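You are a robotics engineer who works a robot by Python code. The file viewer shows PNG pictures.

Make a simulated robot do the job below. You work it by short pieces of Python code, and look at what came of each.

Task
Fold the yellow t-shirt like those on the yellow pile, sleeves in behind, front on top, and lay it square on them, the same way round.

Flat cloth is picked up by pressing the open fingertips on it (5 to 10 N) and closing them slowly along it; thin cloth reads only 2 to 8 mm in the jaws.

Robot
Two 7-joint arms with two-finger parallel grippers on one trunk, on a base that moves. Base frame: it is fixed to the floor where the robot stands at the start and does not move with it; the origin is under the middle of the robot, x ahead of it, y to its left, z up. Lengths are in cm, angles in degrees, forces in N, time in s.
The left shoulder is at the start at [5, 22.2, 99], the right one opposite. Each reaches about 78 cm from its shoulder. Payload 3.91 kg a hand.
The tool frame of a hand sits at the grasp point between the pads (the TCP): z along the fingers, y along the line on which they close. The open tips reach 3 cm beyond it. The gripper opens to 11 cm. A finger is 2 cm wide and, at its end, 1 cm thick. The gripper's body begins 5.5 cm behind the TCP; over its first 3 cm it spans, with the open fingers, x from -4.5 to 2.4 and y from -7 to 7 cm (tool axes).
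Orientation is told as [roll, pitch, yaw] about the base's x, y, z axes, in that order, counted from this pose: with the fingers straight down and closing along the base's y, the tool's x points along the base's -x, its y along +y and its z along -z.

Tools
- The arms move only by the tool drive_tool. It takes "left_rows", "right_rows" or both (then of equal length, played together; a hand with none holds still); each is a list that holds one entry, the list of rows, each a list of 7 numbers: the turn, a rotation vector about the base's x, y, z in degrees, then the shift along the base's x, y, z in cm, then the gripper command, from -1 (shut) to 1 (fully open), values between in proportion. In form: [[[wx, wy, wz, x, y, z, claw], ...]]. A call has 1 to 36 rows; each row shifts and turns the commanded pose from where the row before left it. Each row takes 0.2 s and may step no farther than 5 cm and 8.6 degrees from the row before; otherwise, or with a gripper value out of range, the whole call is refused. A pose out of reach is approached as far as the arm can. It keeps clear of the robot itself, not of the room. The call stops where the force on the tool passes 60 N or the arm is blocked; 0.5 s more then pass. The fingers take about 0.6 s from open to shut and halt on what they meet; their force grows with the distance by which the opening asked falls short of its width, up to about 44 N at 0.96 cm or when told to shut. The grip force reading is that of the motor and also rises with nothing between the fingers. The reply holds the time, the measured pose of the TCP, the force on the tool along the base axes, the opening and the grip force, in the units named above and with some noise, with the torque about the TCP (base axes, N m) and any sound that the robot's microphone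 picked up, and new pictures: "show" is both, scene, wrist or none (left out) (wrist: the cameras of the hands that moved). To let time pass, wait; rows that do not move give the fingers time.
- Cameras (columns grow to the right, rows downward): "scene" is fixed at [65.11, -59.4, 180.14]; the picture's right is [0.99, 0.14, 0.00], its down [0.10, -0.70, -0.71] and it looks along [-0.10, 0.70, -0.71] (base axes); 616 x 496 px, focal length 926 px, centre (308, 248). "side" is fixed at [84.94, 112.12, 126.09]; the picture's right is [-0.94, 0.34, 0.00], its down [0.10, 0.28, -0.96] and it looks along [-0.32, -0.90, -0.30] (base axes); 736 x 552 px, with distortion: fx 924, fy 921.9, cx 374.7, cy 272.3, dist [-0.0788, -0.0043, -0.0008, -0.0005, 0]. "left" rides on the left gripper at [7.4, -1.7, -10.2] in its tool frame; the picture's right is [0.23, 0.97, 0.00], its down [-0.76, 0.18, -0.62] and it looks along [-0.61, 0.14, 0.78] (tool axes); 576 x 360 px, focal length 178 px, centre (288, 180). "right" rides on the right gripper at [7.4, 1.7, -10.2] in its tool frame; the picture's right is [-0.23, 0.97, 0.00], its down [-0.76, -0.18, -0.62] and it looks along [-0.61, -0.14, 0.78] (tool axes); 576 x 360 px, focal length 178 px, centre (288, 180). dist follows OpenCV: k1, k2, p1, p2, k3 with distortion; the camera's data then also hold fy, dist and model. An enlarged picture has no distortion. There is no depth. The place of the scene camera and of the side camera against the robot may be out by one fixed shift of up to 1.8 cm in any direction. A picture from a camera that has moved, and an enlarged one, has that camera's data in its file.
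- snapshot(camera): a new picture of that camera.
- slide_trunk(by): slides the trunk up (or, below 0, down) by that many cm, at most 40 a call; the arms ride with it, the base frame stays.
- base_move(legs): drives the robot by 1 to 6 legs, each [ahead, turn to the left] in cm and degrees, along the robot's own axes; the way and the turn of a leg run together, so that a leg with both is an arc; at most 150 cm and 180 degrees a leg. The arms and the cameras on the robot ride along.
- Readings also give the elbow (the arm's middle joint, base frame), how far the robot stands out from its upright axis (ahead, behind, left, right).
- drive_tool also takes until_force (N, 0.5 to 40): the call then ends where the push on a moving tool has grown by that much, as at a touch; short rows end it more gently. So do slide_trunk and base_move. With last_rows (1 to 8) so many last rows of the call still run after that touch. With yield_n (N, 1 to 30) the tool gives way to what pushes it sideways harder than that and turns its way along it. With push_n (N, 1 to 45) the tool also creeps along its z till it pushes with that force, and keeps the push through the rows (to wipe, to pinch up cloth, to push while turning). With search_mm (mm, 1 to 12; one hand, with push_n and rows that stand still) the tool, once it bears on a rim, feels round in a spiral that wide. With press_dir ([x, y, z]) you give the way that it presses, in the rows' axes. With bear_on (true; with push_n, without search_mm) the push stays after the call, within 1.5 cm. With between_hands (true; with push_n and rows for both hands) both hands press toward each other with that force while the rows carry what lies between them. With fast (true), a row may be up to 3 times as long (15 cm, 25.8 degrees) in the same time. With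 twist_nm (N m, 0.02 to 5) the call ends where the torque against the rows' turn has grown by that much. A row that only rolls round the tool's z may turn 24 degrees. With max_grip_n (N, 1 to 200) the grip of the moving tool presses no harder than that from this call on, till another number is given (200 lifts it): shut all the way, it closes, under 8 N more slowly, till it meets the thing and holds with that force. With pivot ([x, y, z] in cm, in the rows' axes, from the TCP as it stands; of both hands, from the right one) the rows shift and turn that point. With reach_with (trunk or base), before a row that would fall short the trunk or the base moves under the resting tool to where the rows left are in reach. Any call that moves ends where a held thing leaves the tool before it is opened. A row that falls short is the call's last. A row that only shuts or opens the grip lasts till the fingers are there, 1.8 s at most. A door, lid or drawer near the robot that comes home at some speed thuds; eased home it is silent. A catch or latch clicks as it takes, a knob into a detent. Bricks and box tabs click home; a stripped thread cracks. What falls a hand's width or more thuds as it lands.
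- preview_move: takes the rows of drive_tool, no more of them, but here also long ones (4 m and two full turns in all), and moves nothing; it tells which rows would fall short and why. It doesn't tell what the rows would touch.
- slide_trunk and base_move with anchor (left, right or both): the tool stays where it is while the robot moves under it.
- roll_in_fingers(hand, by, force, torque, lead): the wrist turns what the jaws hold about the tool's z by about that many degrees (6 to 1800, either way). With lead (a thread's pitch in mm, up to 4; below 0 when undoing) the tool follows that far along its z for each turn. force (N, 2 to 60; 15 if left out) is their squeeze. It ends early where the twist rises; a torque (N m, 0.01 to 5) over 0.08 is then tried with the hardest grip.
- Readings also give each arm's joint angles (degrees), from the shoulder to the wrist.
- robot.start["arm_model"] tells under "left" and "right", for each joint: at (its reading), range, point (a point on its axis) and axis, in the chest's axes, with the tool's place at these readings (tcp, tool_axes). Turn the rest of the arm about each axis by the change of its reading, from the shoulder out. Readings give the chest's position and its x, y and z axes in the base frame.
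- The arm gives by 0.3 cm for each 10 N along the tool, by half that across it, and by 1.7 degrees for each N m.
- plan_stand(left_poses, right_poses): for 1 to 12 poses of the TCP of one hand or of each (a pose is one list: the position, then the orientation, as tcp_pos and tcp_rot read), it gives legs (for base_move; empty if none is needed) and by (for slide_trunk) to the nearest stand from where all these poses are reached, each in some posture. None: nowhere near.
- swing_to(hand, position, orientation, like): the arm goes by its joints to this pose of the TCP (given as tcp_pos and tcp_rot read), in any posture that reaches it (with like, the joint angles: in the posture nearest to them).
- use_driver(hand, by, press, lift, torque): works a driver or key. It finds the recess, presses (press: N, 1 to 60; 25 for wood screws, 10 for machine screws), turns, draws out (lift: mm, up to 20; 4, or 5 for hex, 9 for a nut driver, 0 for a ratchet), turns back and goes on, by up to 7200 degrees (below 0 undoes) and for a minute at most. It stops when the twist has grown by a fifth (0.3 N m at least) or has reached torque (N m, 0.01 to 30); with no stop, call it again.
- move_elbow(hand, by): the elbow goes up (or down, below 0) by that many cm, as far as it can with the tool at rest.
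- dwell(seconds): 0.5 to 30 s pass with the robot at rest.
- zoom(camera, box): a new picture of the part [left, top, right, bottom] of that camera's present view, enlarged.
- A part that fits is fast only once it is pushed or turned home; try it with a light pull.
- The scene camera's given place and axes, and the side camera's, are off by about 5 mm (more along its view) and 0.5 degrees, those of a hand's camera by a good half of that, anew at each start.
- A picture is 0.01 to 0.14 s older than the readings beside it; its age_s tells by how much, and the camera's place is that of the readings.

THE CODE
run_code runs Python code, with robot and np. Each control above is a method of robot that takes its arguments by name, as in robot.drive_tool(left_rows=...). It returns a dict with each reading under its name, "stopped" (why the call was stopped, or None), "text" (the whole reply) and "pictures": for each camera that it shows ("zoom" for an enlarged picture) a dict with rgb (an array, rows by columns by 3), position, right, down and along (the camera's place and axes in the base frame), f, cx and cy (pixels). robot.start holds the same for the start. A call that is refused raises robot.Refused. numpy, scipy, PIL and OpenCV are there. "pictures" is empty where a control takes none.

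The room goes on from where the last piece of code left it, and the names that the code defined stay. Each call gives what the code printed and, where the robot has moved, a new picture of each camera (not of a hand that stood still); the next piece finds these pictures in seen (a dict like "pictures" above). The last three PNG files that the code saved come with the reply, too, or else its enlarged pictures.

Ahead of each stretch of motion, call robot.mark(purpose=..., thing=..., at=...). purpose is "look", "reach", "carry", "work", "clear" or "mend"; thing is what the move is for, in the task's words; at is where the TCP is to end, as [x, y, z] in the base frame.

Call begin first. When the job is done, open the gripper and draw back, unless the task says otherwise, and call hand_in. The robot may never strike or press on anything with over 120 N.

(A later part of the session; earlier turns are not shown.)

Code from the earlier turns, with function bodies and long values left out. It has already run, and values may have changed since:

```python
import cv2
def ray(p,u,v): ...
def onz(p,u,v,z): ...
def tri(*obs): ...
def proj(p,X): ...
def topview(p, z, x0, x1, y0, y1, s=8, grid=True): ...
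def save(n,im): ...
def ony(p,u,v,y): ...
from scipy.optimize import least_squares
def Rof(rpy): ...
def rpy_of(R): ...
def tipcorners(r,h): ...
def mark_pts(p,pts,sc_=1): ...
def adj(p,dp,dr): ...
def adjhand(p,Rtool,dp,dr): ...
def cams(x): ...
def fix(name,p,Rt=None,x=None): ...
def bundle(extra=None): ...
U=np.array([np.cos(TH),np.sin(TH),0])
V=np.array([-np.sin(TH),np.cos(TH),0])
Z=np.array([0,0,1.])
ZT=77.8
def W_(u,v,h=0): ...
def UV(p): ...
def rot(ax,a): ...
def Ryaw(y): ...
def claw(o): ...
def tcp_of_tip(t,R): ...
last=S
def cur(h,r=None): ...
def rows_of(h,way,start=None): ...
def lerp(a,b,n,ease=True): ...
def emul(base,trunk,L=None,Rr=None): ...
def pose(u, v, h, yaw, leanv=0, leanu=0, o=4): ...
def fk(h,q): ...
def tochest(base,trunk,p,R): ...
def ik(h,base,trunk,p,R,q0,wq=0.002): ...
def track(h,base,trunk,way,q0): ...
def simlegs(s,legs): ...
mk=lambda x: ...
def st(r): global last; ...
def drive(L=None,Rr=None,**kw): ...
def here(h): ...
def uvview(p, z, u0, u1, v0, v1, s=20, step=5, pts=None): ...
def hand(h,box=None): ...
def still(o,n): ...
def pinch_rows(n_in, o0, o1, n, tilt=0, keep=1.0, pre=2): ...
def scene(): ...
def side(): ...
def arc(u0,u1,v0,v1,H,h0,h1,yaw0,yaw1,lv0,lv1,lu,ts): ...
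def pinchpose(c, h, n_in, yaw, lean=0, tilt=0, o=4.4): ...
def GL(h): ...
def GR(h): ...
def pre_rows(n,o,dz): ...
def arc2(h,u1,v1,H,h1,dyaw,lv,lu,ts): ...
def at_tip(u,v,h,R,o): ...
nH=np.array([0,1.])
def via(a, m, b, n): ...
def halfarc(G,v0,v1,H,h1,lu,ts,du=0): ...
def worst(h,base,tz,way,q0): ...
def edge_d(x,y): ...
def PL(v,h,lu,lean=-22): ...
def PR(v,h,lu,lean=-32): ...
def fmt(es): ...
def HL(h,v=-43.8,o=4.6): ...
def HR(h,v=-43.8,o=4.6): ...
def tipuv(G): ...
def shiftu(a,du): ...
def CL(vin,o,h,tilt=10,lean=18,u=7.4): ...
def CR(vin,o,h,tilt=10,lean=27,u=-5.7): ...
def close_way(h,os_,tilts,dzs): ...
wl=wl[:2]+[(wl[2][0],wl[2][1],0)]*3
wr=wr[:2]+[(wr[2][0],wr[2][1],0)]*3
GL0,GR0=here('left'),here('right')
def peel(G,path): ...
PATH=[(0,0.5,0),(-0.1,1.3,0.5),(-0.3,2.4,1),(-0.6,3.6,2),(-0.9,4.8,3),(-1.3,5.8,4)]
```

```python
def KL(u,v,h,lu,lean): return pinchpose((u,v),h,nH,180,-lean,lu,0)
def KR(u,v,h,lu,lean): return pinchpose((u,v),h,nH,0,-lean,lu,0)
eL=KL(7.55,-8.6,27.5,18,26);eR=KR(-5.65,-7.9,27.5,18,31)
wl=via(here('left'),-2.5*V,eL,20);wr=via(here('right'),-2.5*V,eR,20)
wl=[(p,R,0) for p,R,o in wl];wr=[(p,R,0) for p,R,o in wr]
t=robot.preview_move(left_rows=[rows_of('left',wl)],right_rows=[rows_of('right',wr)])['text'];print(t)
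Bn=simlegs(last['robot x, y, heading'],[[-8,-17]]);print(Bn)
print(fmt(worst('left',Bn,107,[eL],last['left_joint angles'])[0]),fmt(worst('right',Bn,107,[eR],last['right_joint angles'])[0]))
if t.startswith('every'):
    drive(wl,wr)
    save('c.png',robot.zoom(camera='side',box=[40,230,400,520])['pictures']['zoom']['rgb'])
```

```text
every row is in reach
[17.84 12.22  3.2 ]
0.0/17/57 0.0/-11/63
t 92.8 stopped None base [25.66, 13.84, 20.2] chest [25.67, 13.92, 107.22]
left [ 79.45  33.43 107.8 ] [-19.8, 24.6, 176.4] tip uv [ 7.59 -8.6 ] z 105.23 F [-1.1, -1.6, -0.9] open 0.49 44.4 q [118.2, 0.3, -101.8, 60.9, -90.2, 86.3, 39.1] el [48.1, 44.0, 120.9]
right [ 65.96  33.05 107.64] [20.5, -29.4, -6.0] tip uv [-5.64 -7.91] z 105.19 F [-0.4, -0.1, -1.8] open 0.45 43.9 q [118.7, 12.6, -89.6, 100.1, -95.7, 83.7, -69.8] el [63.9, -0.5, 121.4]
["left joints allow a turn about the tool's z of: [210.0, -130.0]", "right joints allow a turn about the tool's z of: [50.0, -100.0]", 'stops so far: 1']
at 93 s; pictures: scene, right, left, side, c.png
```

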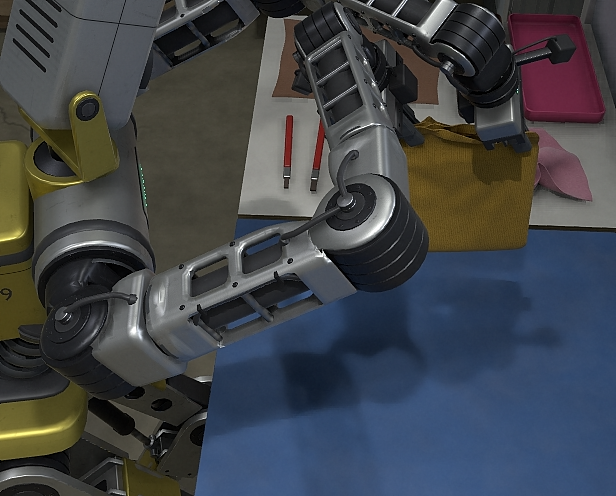

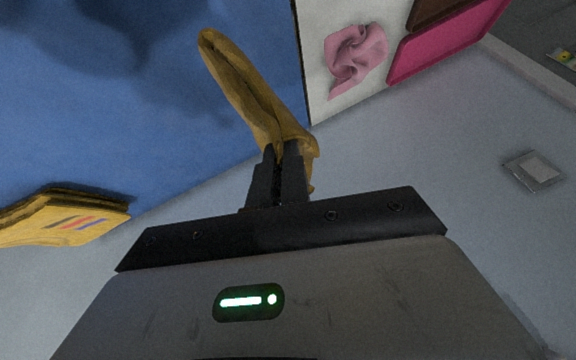

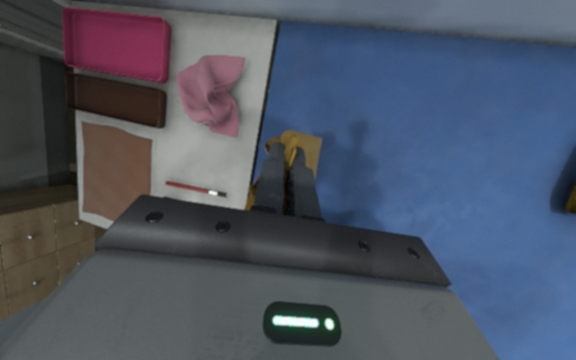

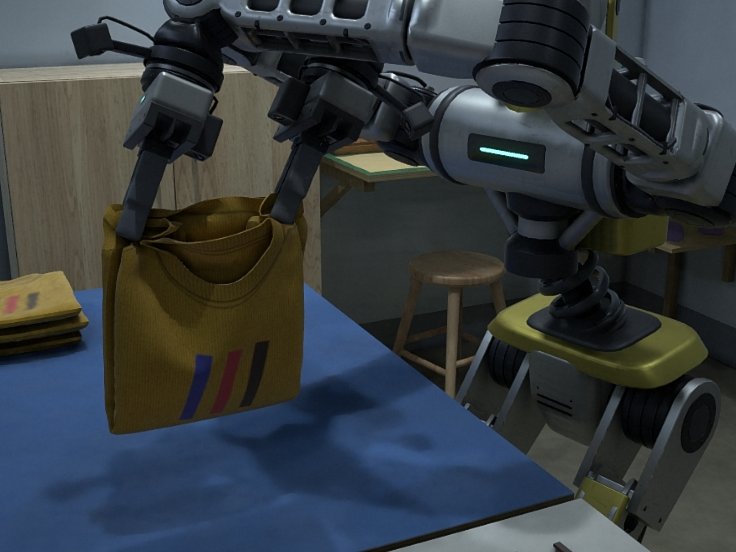

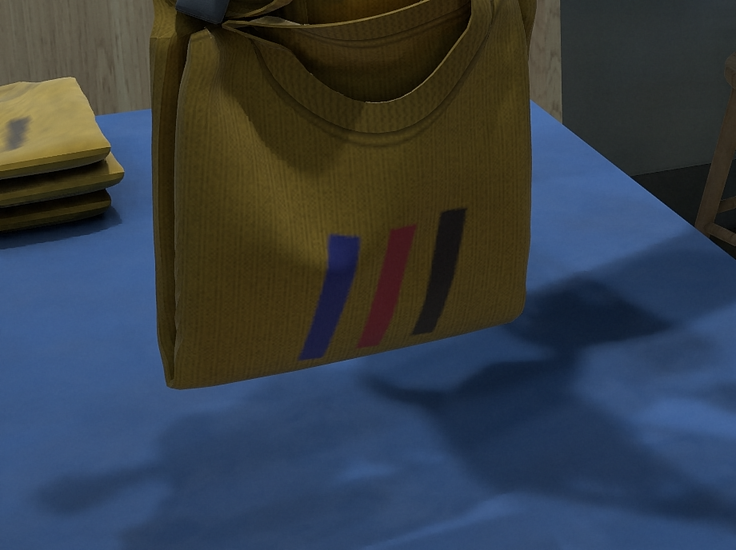

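```python
sd1,sc1=side(),scene();hl=hand('left');hr=hand('right')
for n,o in [('far bottom',[(sd1,113,433),(sc1,527,248),(hl,321,137)]),('near bottom',[(sd1,299,398),(hr,204,31)])]:
    X,e=tri(*o);print(n,UV(X),X[2]-ZT,np.round(e,2))
robot.mark(purpose='carry',thing='folded yellow t-shirt to the yellow pile',at=[float(x) for x in W_(22.8,-54,30)])
st(robot.base_move(legs=[[-8,-17]],anchor='both'))
s0=last['robot x, y, heading'];goal=np.array([34.0,-35.5,2.5])
mk=lambda x:[[0,x[0]],[x[1],0],[12,goal[2]-s0[2]-x[0]],[6,0]]
s=least_squares(lambda x:(simlegs(s0,mk(x))-goal)[:2],[-88,40]);legs=[[float(a),float(b)] for a,b in mk(s.x)];print(legs)
for i in range(1,5): b=simlegs(s0,legs[:i]);print(b,edge_d(*b[:2]))
```

```text
far bottom [10.5  -9.75] 9.580325029237386 [0.69 0.7  0.63]
near bottom [-7.68 -9.63] 9.33886842540737 [0.34 0.34]
t 97.1 stopped None base [17.82, 12.36, 2.8] chest [17.87, 12.28, 107.22]
left [ 79.61  32.99 107.85] [-19.8, 24.7, 175.7] tip uv [ 7.73 -9.06] z 105.29 F [-1.9, -2.3, 0.5] open 0.49 43.9 q [116.7, 16.3, -106.5, 57.7, -93.7, 87.0, 35.3] el [47.6, 42.6, 119.8]
right [ 66.14  32.71 107.6 ] [21.0, -29.3, -6.5] tip uv [-5.49 -8.25] z 105.16 F [-0.5, 0.6, -2.2] open 0.45 44.6 q [113.1, -10.9, -87.8, 64.6, -95.4, 74.1, -96.8] el [50.1, -0.8, 118.6]
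['stops so far: 1']
[[0.0, -89.75222232342124], [40.90934353567359, 0.0], [12.0, 89.45222232342124], [6.0, 0.0]]
[ 17.82  12.36 -86.95] 25.608016560000003
[ 20.   -28.49 -86.95] 26.961139770367552
[ 28.01 -35.76   2.5 ] 19.608927080370044
[ 34.  -35.5   2.5] 13.616067000002419
at 97 s; pictures: scene, right, left, side
```

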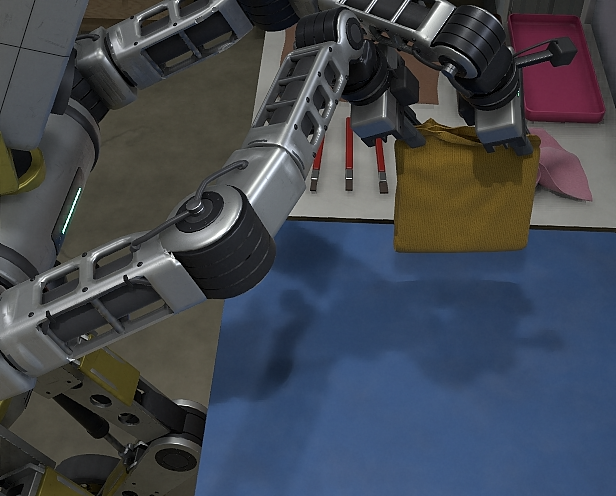

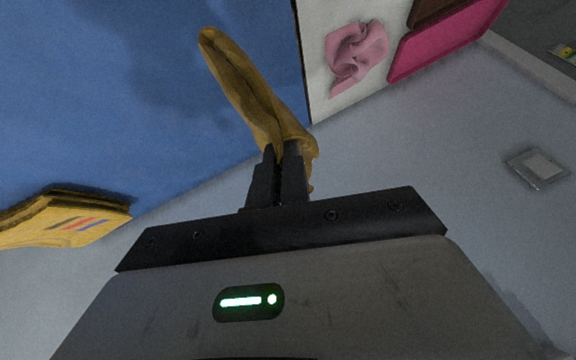

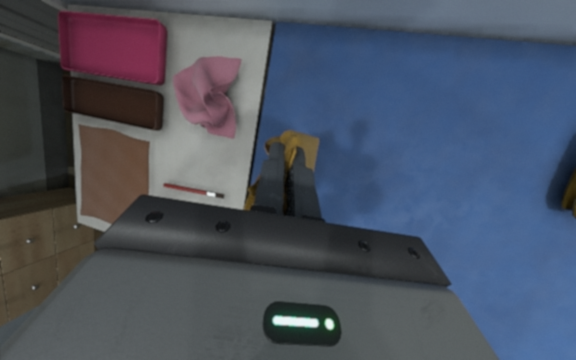

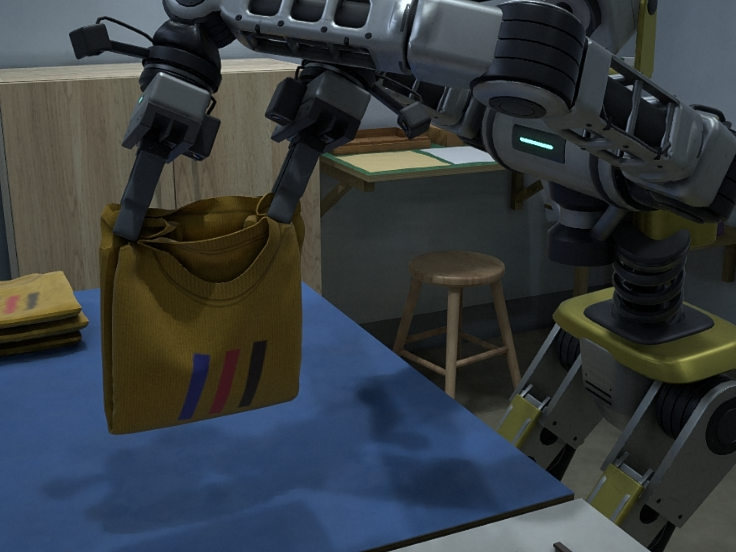

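```python
st(robot.base_move(legs=legs[:3]))
```

```text
t 107.7 stopped None base [28.05, -35.71, 0.8] chest [28.01, -35.65, 107.22]
left [ 90.44 -17.15 107.83] [-19.9, 24.7, 173.7] tip uv [ 14.36 -59.98] z 105.27 F [-1.1, -0.5, 1.4] open 0.47 44.0 q [116.7, 16.2, -106.5, 57.5, -93.8, 87.1, 35.3] el [58.91, -6.5, 119.8]
right [ 76.98 -16.92 107.65] [21.1, -29.2, -8.4] tip uv [  1.18 -58.66] z 105.21 F [-0.7, 0.1, -1.2] open 0.43 43.9 q [113.0, -10.8, -87.7, 64.5, -95.3, 74.1, -97.0] el [59.8, -49.8, 118.6]
['stops so far: 1']
at 108 s; pictures: scene, right, left, side
```

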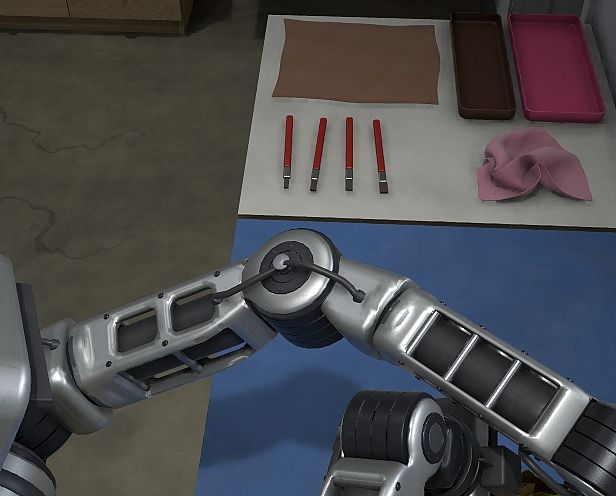

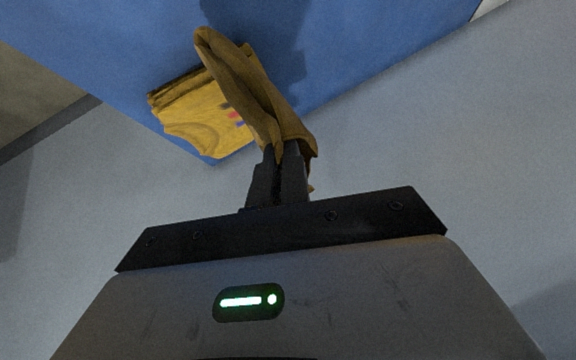

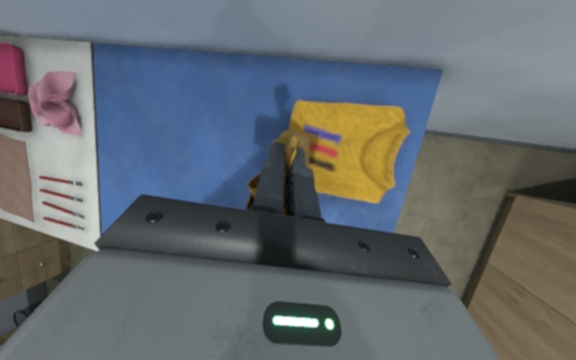

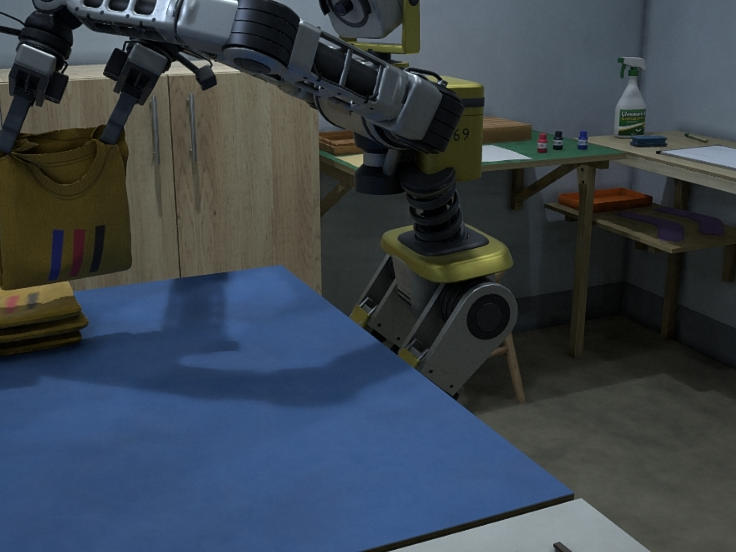

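```python
zT=hand('left',[260,85,440,215]);zTr=hand('right',[130,30,290,170])
save('a.png',np.hstack([uvview(zT,83.5,2,30,-81,-50,20),uvview(zTr,83.5,2,30,-81,-50,20)]))
save('b.png',zT['rgb']);
goal=simlegs(last['robot x, y, heading'],[[6,3]]);print(goal,edge_d(*goal[:2]))
lay=[(-53,26.5,22),(-54,23,22),(-58,22,22),(-66,17,22),(-71.5,8.5,22),(-76,9,15),(-78,13,8)]
for bb in (goal,simlegs(last['robot x, y, heading'],[[5,3]]),simlegs(last['robot x, y, heading'],[[5,0]])):
    print(bb,fmt(worst('left',bb,107.2,[KL(22.4,*a,28) for a in lay],last['left_joint angles'])[0]),'|',fmt(worst('right',bb,107.2,[KR(9.2,*a,32) for a in lay],last['right_joint angles'])[0]))
    emul(bb,107.2,[KL(22.4,*a,28) for a in lay],[KR(9.2,*a,32) for a in lay])
```

```text
[ 34.04 -35.47   3.8 ] 13.56911299205354
[ 34.04 -35.47   3.8 ] 0.0/17/52 0.0/17/56 0.0/11/53 0.0/-1/43 0.0/-14/25 0.3/-20/14 0.2/-20/14 | 0.0/-17/51 0.0/-14/58 0.0/-5/70 0.0/10/88 0.0/19/96 0.0/23/99 0.0/23/99
left hand would fall short: row 1, 6, 7 (row 1: the arm would meet the other arm; short by 2.1 cm and 2.0 degrees; no clear posture reaches the last pose from here; it does with the base 10.0 cm ahead and 0.0 to the left; it does with the tool turned by [-18.0, -20.0, -13.0] degrees about the base axes; with reach_with the robot looks for a place from which the rows are in reach)
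right hand would fall short: row 1 (row 1: the arm would meet the other arm; short by 2.3 cm and 2.0 degrees; another posture of the arm reaches the last pose; with reach_with the robot looks for a place from which the rows are in reach)
[ 33.05 -35.51   3.8 ] 0.0/14/47 0.0/15/51 0.0/9/48 0.0/-3/37 0.2/-20/10 1.1/-20/13 1.0/-20/13 | 0.0/-18/48 0.0/-15/55 0.0/-6/67 0.0/9/86 0.0/19/94 0.0/23/97 0.0/22/96
left hand would fall short: row 5, 6, 7 (row 5: joint 2 at its end (1 is at the shoulder); short by 0.9 cm and 0.0 degrees; no clear posture reaches the last pose from here; it does with the base 10.0 cm ahead and 0.0 to the left; it does with the tool turned by [-18.0, -20.0, -13.0] degrees about the base axes; with reach_with the robot looks for a place from which the rows are in reach)
right hand would fall short: row 7 (row 7: the arm would meet the other arm; short by 1.8 cm and 3.0 degrees; another posture of the arm reaches the last pose; with reach_with the robot looks for a place from which the rows are in reach)
[ 33.05 -35.64   0.8 ] 0.0/20/53 0.0/21/57 0.0/15/54 0.0/2/45 0.0/-9/29 0.0/-19/11 0.0/-17/15 | 0.9/-20/47 0.0/-20/50 0.0/-10/63 0.0/5/82 0.0/14/90 0.0/18/93 0.0/17/93
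left hand would fall short: row 1 (row 1: the arm would meet the other arm; short by 4.7 cm and 3.0 degrees; another posture of the arm reaches the last pose; with reach_with the robot looks for a place from which the rows are in reach)
right hand would fall short: row 1 (row 1: the arm would meet the other arm; short by 4.6 cm and 3.0 degrees; another posture of the arm reaches the last pose; with reach_with the robot looks for a place from which the rows are in reach)
at 110 s; pictures: scene, side, a.png, b.png
```

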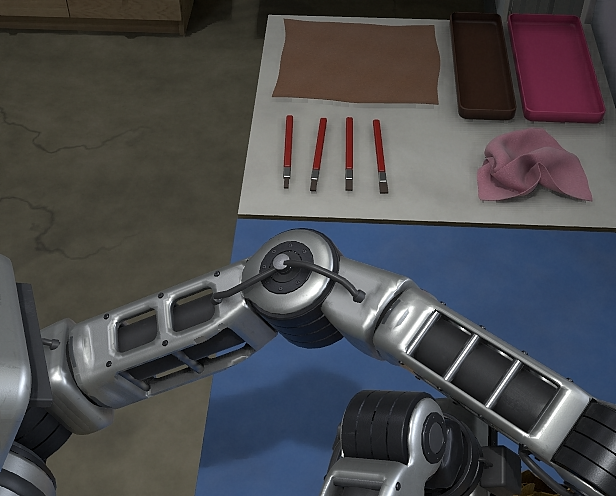

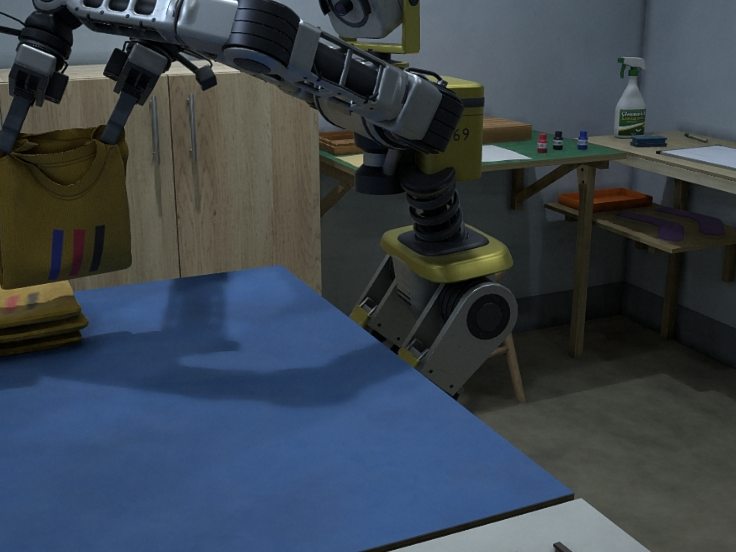

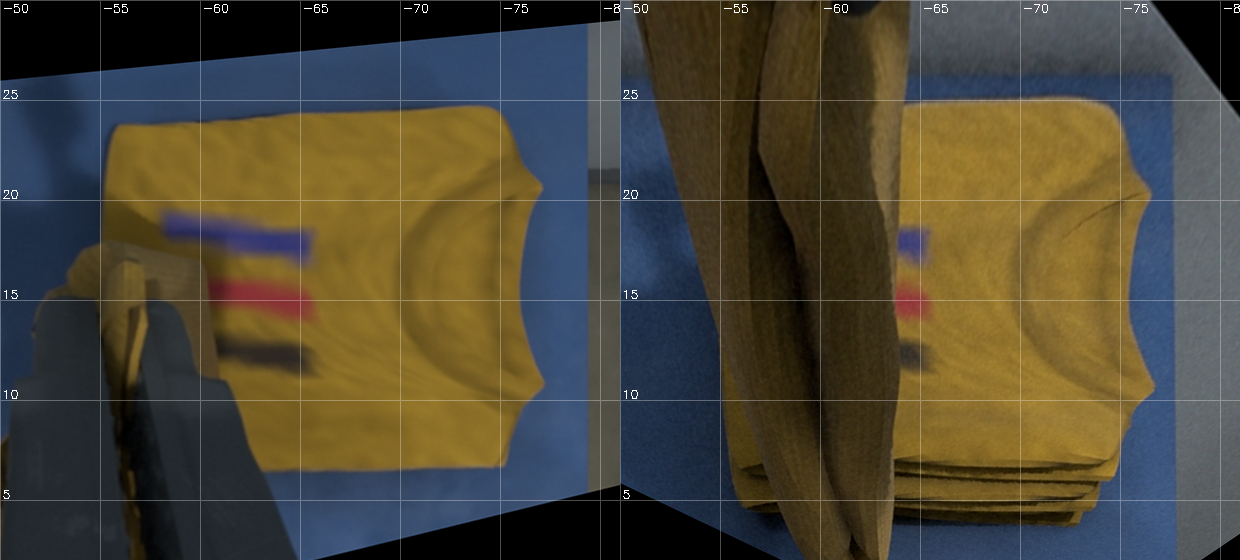

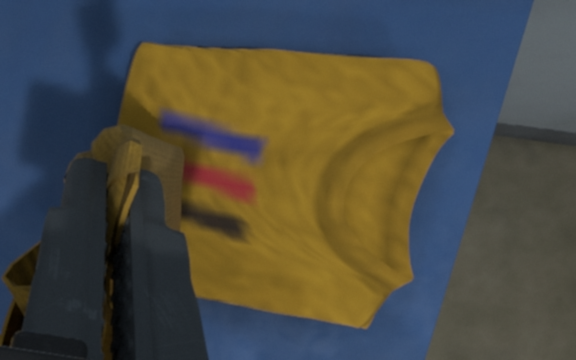

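```python
st(robot.base_move(legs=[[5.9,1.5]]))
sd1=side();hl=hand('left');hr=hand('right')
save('a.png',robot.zoom(camera='side',box=[0,100,260,370])['pictures']['zoom']['rgb'])
save('b.png',np.hstack([hand('left',[230,85,430,215])['rgb'],hand('right',[130,10,350,170])['rgb']]))
```

```text
t 111.0 stopped None base [33.91, -35.46, 2.2] chest [33.91, -35.5, 107.22]
left [ 95.86 -15.43 107.8 ] [-19.9, 24.7, 175.2] tip uv [ 19.88 -58.68] z 105.24 F [-1.7, -1.8, 0.0] open 0.47 43.7 q [116.7, 16.2, -106.5, 57.6, -93.8, 87.1, 35.4] el [64.0, -5.6, 119.8]
right [ 82.38 -15.53 107.61] [21.0, -29.2, -6.9] tip uv [  6.66 -57.69] z 105.17 F [-0.6, -0.9, 0.2] open 0.43 44.0 q [113.0, -10.8, -87.7, 64.5, -95.3, 74.1, -97.0] el [66.0, -48.9, 118.6]
['stops so far: 1']
at 112 s; pictures: scene, right, left, side, a.png, b.png
```

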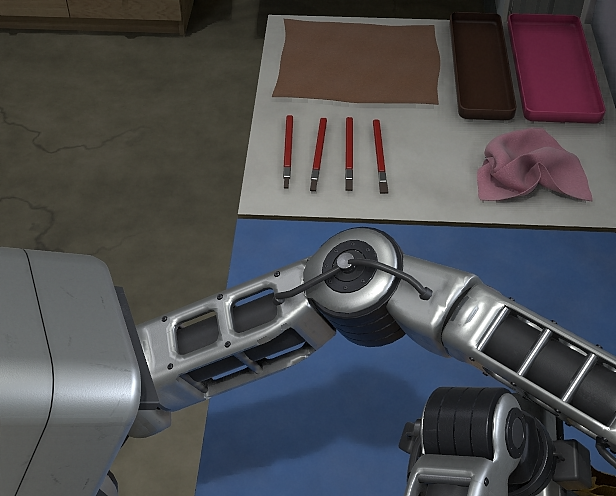

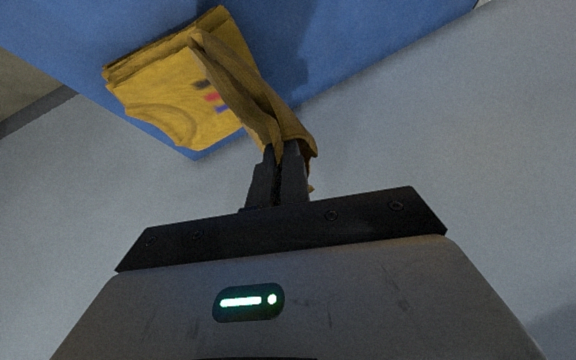

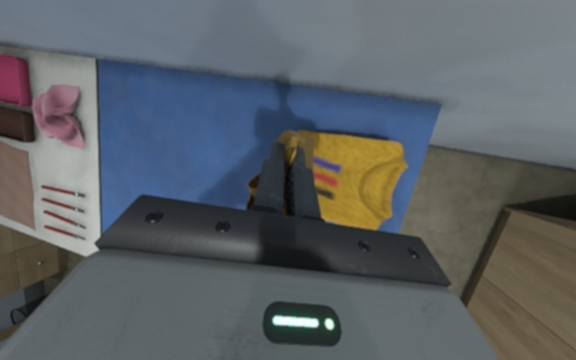

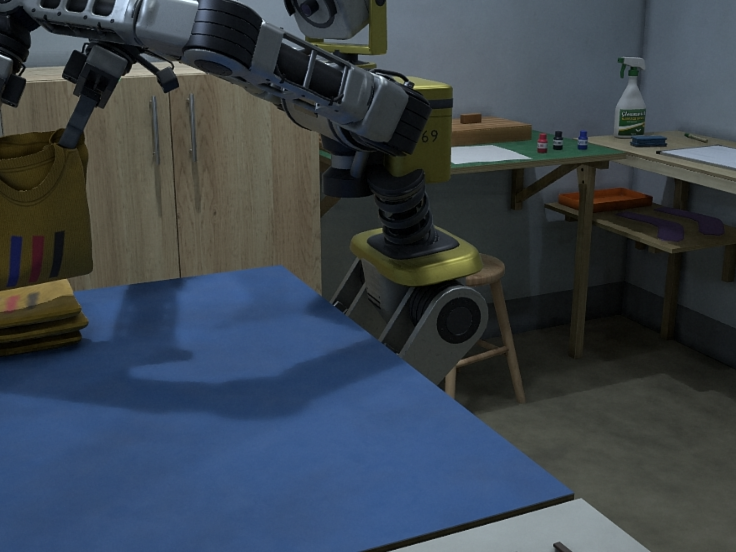

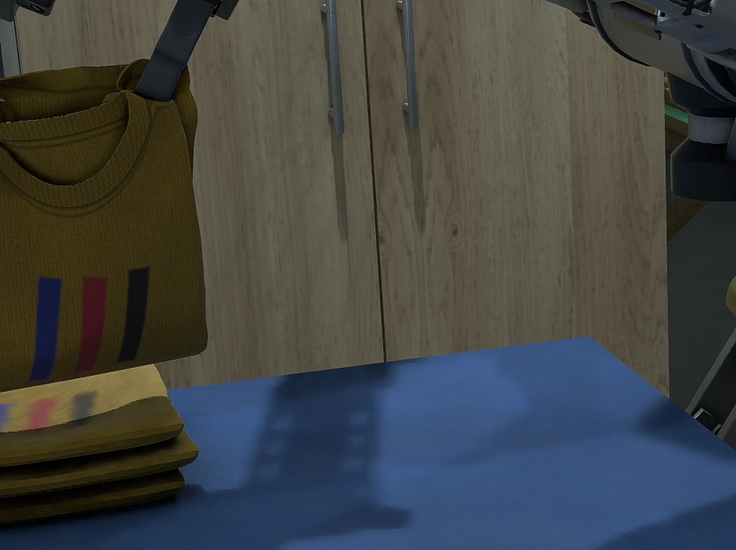

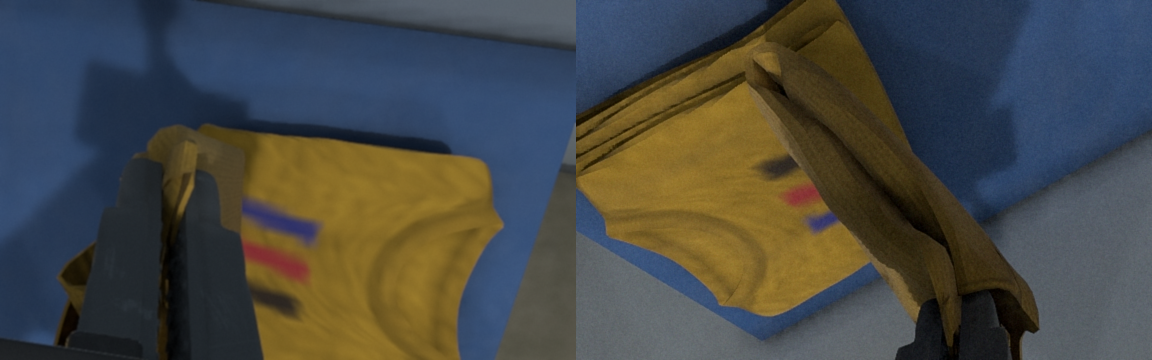

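```python
X,e=tri((sd1,92,271),(hr,197,28));print('near bottom',UV(X),X[2]-ZT,e)
print('far bottom',UV(onz(hl,314,137,ZT+9.5)))
for n,u,v in [('pile near fold corner',82,309)]: print(n,UV(onz(sd1,u,v,83.5)))
def ony_v(p,u,v,vv):
    o,d=ray(p,u,v);t=(vv-UV(o)[1])/(d@V);X=o+t*d;return UV(X),X[2]-ZT
print('pink bar',ony_v(sd1,37,260,-57.2),'near edge mid',ony_v(sd1,90,200,-58),'near edge top',ony_v(sd1,88,155,-58))
uL,uR=21.9,8.7
def both(v,h,luL,luR,o=0,du=0,dvR=0.3):
    a=KL(uL+du,v,h,luL,28);b=KR(uR+du,v+dvR,h,luR,34)
    return (a[0],a[1],o),(b[0],b[1],o)
a0,b0=both(-53.2,23.6,16,25)
wl=[(p,R,0) for p,R,o in via(here('left'),1.3*Z+0.7*V,a0,9)];wr=[(p,R,0) for p,R,o in via(here('right'),1.3*Z+0.7*V,b0,9)]
LAY=[]
for t in np.linspace(0,1,19)[1:]:
    t=0.6*t+0.4*t*t*(3-2*t);ang=np.radians(-7+t*(85+7));r=16.8-1.3*np.sin(np.pi*t)+0.0*t
    LAY.append(both(-55.2-r*np.sin(ang),6.9+r*np.cos(ang),16+2*t,25+1*t,dvR=0.3-0.7*t))
print([ (tipuv(a)[1].round(1),round((a[0]+3*a[1][:,2])[2]-ZT,1)) for a,b in LAY])
REL=[both(-72.0-dv,8.3+dh,18-dl,26-dl,o,dvR=-0.4) for dv,dh,dl,o in [(0.3,0,0,1.4),(0.9,0.1,1,2.5),(1.5,0.1,3,3.2),(2.4,0.1,5,3.2),(3.4,0.2,8,3.2),(4.4,0.6,11,3.2),(5.3,1.6,14,3.2),(5.8,3.5,16,3.4)]]
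print(robot.preview_move(left_rows=[rows_of('left',wl+[a for a,b in LAY]+[a for a,b in REL])],right_rows=[rows_of('right',wr+[b for a,b in LAY]+[b for a,b in REL])])['text'])
```

```text
near bottom [  4.3 -59.9] 9.548202775509324 [0.006782892415582461, 0.006782892415591169]
far bottom [ 22.63 -59.38]
pile near fold corner [  6.66 -55.33]
pink bar (array([ 11.69, -57.2 ]), np.float64(12.810288557418502)) near edge mid (array([  3.93, -58.  ]), np.float64(20.139104233284286)) near edge top (array([  3.68, -58.  ]), np.float64(26.291567843004515))
[(np.float64(-54.2), np.float64(23.5)), (np.float64(-55.3), np.float64(23.4)), (np.float64(-56.6), np.float64(23.1)), (np.float64(-58.0), np.float64(22.8)), (np.float64(-59.4), np.float64(22.2)), (np.float64(-60.8), np.float64(21.6)), (np.float64(-62.2), np.float64(20.8)), (np.float64(-63.6), np.float64(19.9)), (np.float64(-65.0), np.float64(18.9)), (np.float64(-66.2), np.float64(17.9)), (np.float64(-67.4), np.float64(16.7)), (np.float64(-68.4), np.float64(15.5)), (np.float64(-69.3), np.float64(14.2)), (np.float64(-70.1), np.float64(12.9)), (np.float64(-70.8), np.float64(11.6)), (np.float64(-71.3), np.float64(10.4)), (np.float64(-71.7), np.float64(9.3)), (np.float64(-71.9), np.float64(8.4))]
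every row is in reach
at 112 s; pictures: scene, side
```

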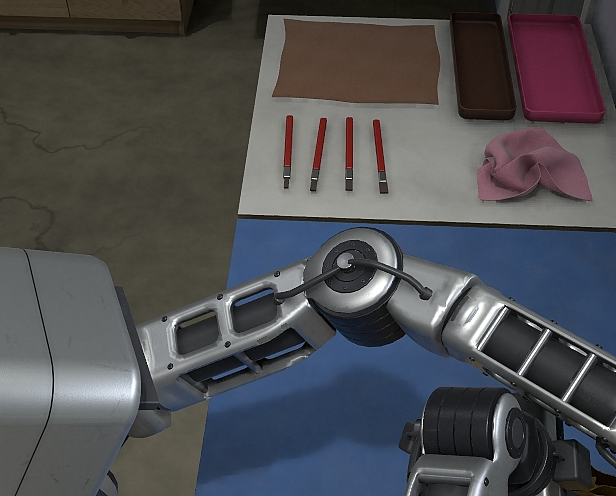

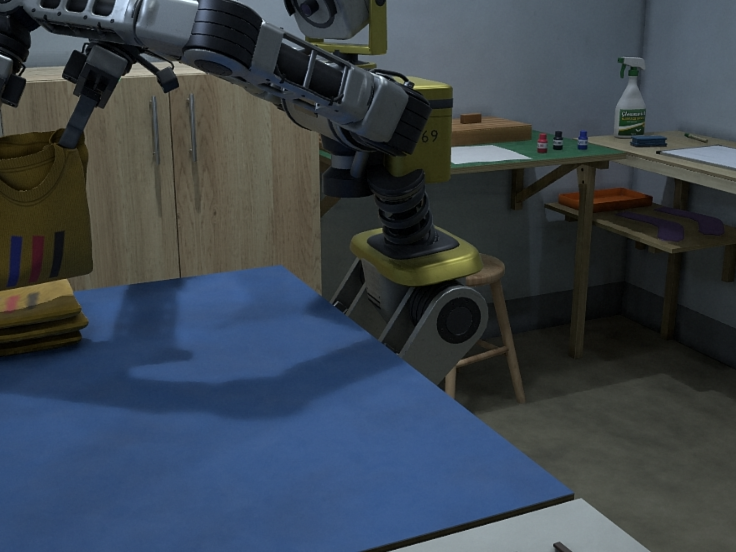

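```python
uL,uR=21.6,8.4
a0,b0=both(-52.9,23.5,17,25,dvR=0.5)
wl=[(p,R,0) for p,R,o in via(here('left'),1.3*Z+0.9*V,a0,11)];wr=[(p,R,0) for p,R,o in via(here('right'),1.3*Z+0.9*V,b0,11)]
t=robot.preview_move(left_rows=[rows_of('left',wl)],right_rows=[rows_of('right',wr)])['text'];print(t)
if t.startswith('every'):
    robot.mark(purpose='carry',thing='folded yellow t-shirt onto the yellow pile',at=[float(x) for x in KL(22.2,-72,8.3,18,28)[0]])
    drive(wl,wr)
    save('a.png',robot.zoom(camera='side',box=[0,220,180,370])['pictures']['zoom']['rgb'])
    save('b.png',np.hstack([hand('left',[230,85,470,235])['rgb'],hand('right',[70,0,350,180])['rgb']]))
```

```text
every row is in reach
t 114.3 stopped None base [33.94, -35.46, 2.2] chest [33.92, -35.52, 107.22]
left [ 97.05  -9.52 103.81] [-19.1, 26.5, 175.8] tip uv [ 21.63 -52.93] z 101.27 F [-1.8, -1.8, -0.5] open 0.47 44.0 q [113.2, 24.9, -108.1, 62.4, -97.5, 80.1, 34.6] el [63.4, -1.3, 117.6]
right [ 83.55 -10.42 103.54] [29.5, -30.6, -11.4] tip uv [  8.39 -52.42] z 101.29 F [0.1, -0.5, -0.1] open 0.43 43.9 q [107.6, -17.3, -91.3, 58.6, -102.0, 63.2, -91.9] el [65.9, -45.7, 115.6]
["left joints allow a turn about the tool's z of: [200.0, -130.0]", "right joints allow a turn about the tool's z of: [50.0, -80.0]", 'stops so far: 1']
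at 115 s; pictures: scene, right, left, side, a.png, b.png
```

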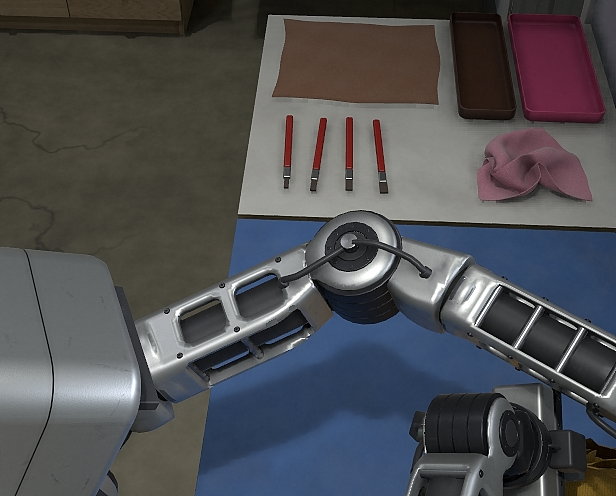

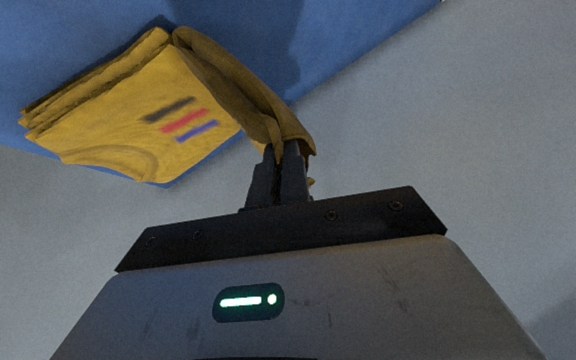

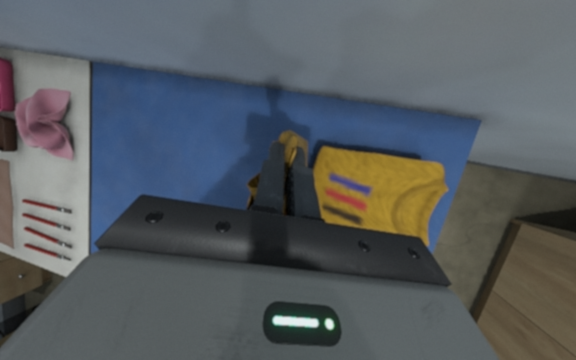

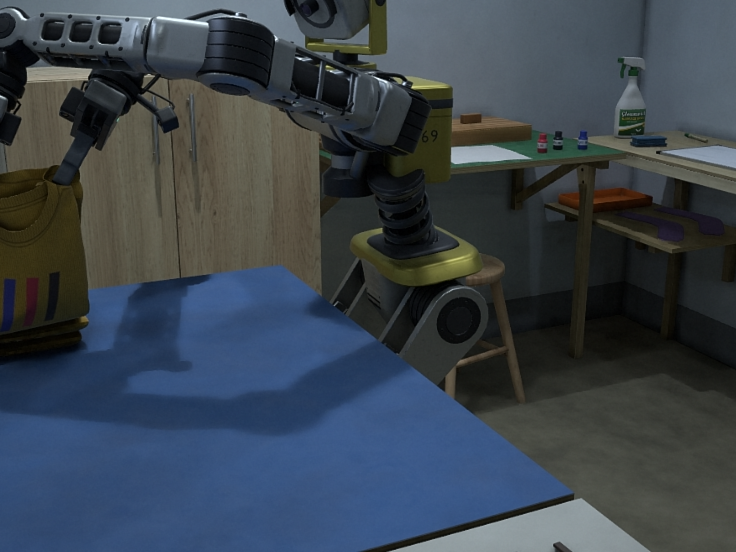

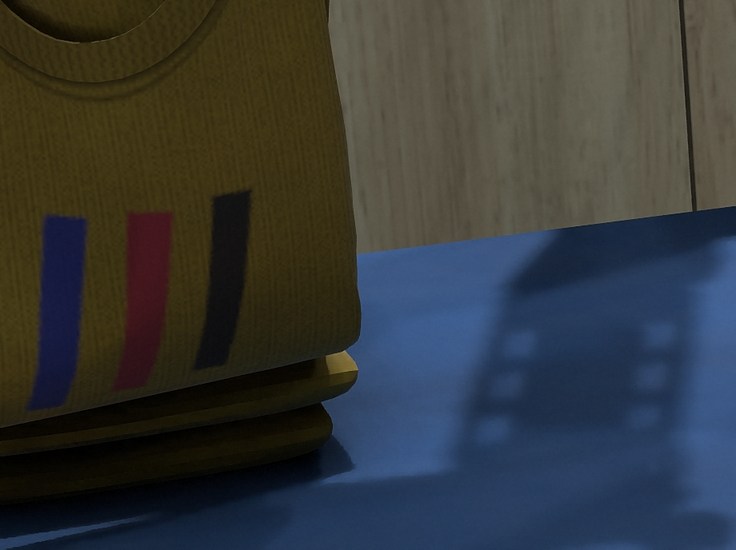

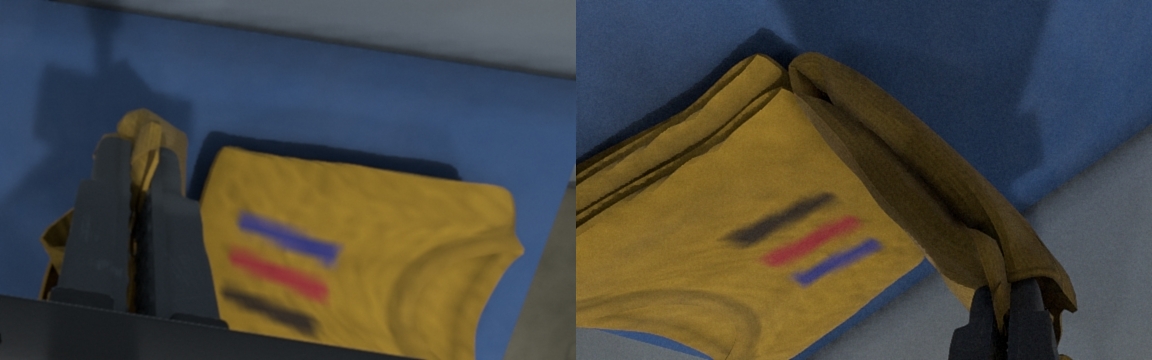

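```python
X,e=tri((side(),87,305),(hand('right'),175,29));print('near bottom',UV(X),X[2]-ZT,e)
pts=[(-53.1,22.9),(-53.8,22.6),(-54.9,22.5),(-56.3,22.4),(-57.8,22.1),(-59.3,21.7),(-60.8,21.1),(-62.2,20.4),(-63.6,19.6),(-64.9,18.7),(-66.1,17.6),(-67.2,16.5),(-68.2,15.3),(-69.1,14.1),(-69.8,13.0),(-70.3,12.0),(-70.6,11.3)]
LAY=[]
for i,(v,h) in enumerate(pts):
    t=(i+1)/20
    LAY.append(both(v,h,17+t,25+t,du=0.6*t,dvR=0.5-0.6*t))
t=robot.preview_move(left_rows=[rows_of('left',[a for a,b in LAY])],right_rows=[rows_of('right',[b for a,b in LAY])])['text'];print(t)
if t.startswith('every'):
    drive([a for a,b in LAY],[b for a,b in LAY])
    save('a.png',robot.zoom(camera='side',box=[0,220,180,370])['pictures']['zoom']['rgb'])
    save('b.png',np.hstack([hand('left',[90,60,410,260])['rgb'],hand('right',[190,20,510,220])['rgb']]))
```

```text
near bottom [  5.86 -54.57] 6.339059938559117 [0.1963695426302149, 0.19636954263018122]
every row is in reach
t 118.6 stopped None base [33.94, -35.46, 2.2] chest [33.91, -35.5, 107.22]
left [ 99.   -27.14  91.66] [-19.8, 26.8, 175.7] tip uv [ 22.11 -70.62] z 89.14 F [-1.0, -0.4, 2.2] open 0.47 43.8 q [98.0, -3.7, -109.9, 42.0, -102.1, 75.7, 47.5] el [67.5, -15.7, 110.6]
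right [ 85.62 -28.57  91.41] [30.1, -30.2, -11.2] tip uv [  8.91 -70.64] z 89.17 F [-0.8, -0.4, -1.3] open 0.43 44.5 q [97.0, 18.5, -101.4, 97.3, -118.7, 52.1, -82.5] el [68.8, -64.0, 110.4]
["left joints allow a turn about the tool's z of: [220.0, -120.0]", "right joints allow a turn about the tool's z of: [80.0, -130.0]", 'stops so far: 1']
at 120 s; pictures: scene, right, left, side, a.png, b.png
```

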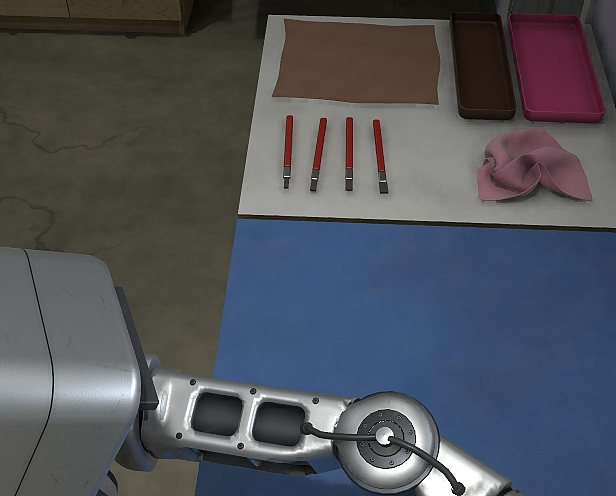

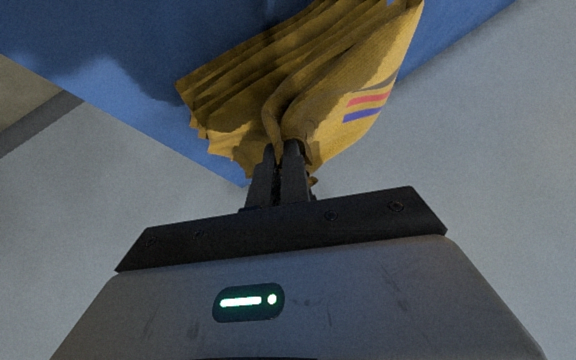

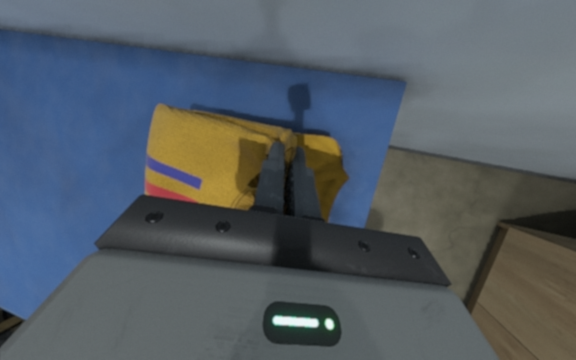

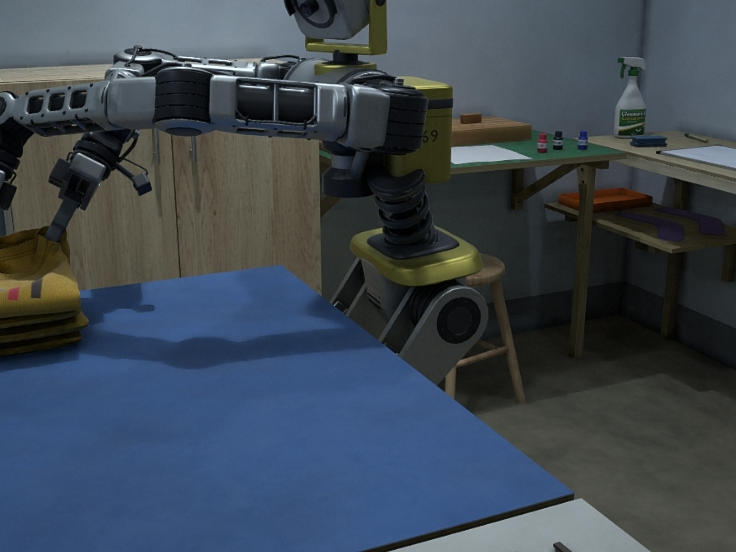

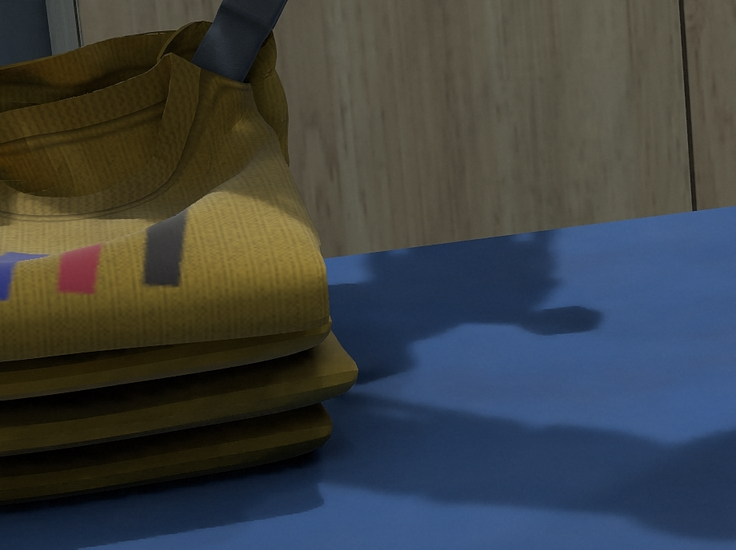

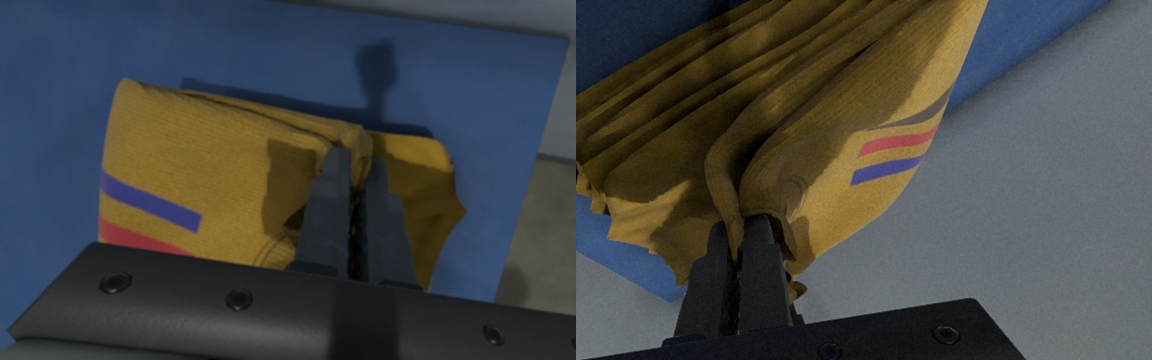

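```python
hl=hand('left');hr=hand('right');sd1=side()
for z in (84.3,85,85.7): print(z,'far corner',UV(onz(hl,158,104,z)),'mid fold',UV(onz(hl,145,170,z)))
X,e=tri((sd1,80,290),(hr,423,3));print('near corner',UV(X),X[2]-ZT,e)
save('a.png',uvview(hand('left',[120,80,380,230]),85,10,30,-81,-50,22))
save('b.png',np.clip(hand('right',[280,0,470,120])['rgb']*1.5,0,255).astype(np.uint8))
```

```text
84.3 far corner [ 24.6  -52.54] mid fold [ 15.92 -51.33]
85 far corner [ 24.52 -53.29] mid fold [ 16.15 -52.13]
85.7 far corner [ 24.44 -54.04] mid fold [ 16.38 -52.92]
near corner [  6.66 -55.05] 8.499515994410515 [0.05291904840673816, 0.05291904840671141]
at 122 s; pictures: a.png, b.png
```

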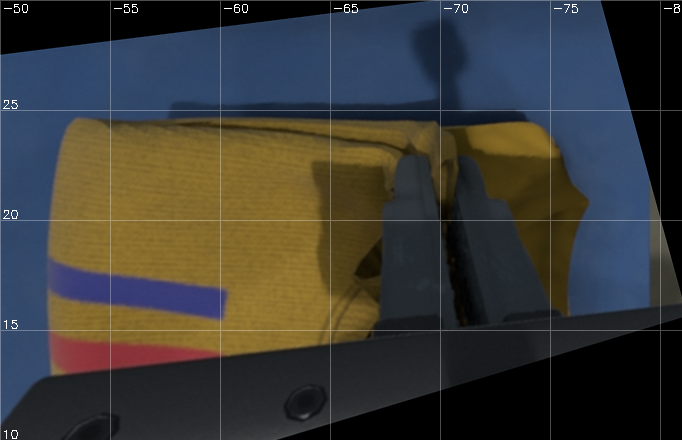

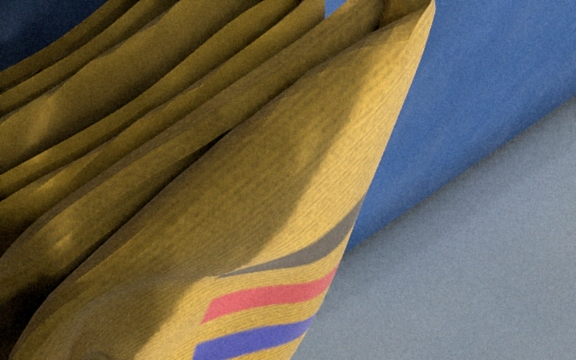

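```python
LAY=[both(v,h,18,26,du=du,dvR=dv) for v,h,du,dv in [(-71.2,10.7,0.55,-0.1),(-71.8,10.0,0.6,-0.15),(-72.3,9.3,0.65,-0.15),(-72.6,8.8,0.7,-0.15),(-72.7,8.5,0.7,-0.15)]]
t=robot.preview_move(left_rows=[rows_of('left',[a for a,b in LAY])],right_rows=[rows_of('right',[b for a,b in LAY])])['text'];print(t)
if t.startswith('every'):
    drive([a for a,b in LAY],[b for a,b in LAY])
    save('a.png',robot.zoom(camera='side',box=[0,220,180,370])['pictures']['zoom']['rgb'])
    save('b.png',np.hstack([hand('left',[70,60,390,260])['rgb'],np.clip(hand('right',[190,20,510,220])['rgb']*1.4,0,255).astype(np.uint8)]))
    hl=hand('left');save('c.png',uvview(hand('left',[80,80,380,250]),86,10,30,-81,-50,22))
```

```text
every row is in reach
t 123.1 stopped None base [33.94, -35.46, 2.2] chest [33.9, -35.51, 107.22]
left [ 99.34 -29.16  88.86] [-20.4, 26.6, 175.3] tip uv [ 22.28 -72.64] z 86.35 F [-1.7, -0.5, 3.2] open 0.47 43.8 q [93.6, -9.8, -110.8, 32.9, -102.9, 73.9, 45.7] el [67.3, -18.9, 108.3]
right [ 85.97 -30.7   88.55] [30.6, -30.0, -11.5] tip uv [  9.08 -72.78] z 86.31 F [-0.8, -0.7, -0.7] open 0.43 44.8 q [93.9, 22.0, -103.2, 98.8, -122.7, 49.1, -82.2] el [68.4, -65.7, 108.7]
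["left joints allow a turn about the tool's z of: [210.0, -130.0]", "right joints allow a turn about the tool's z of: [80.0, -140.0]", 'stops so far: 1']
at 123 s; pictures: scene, right, left, side, a.png, b.png, c.png
```

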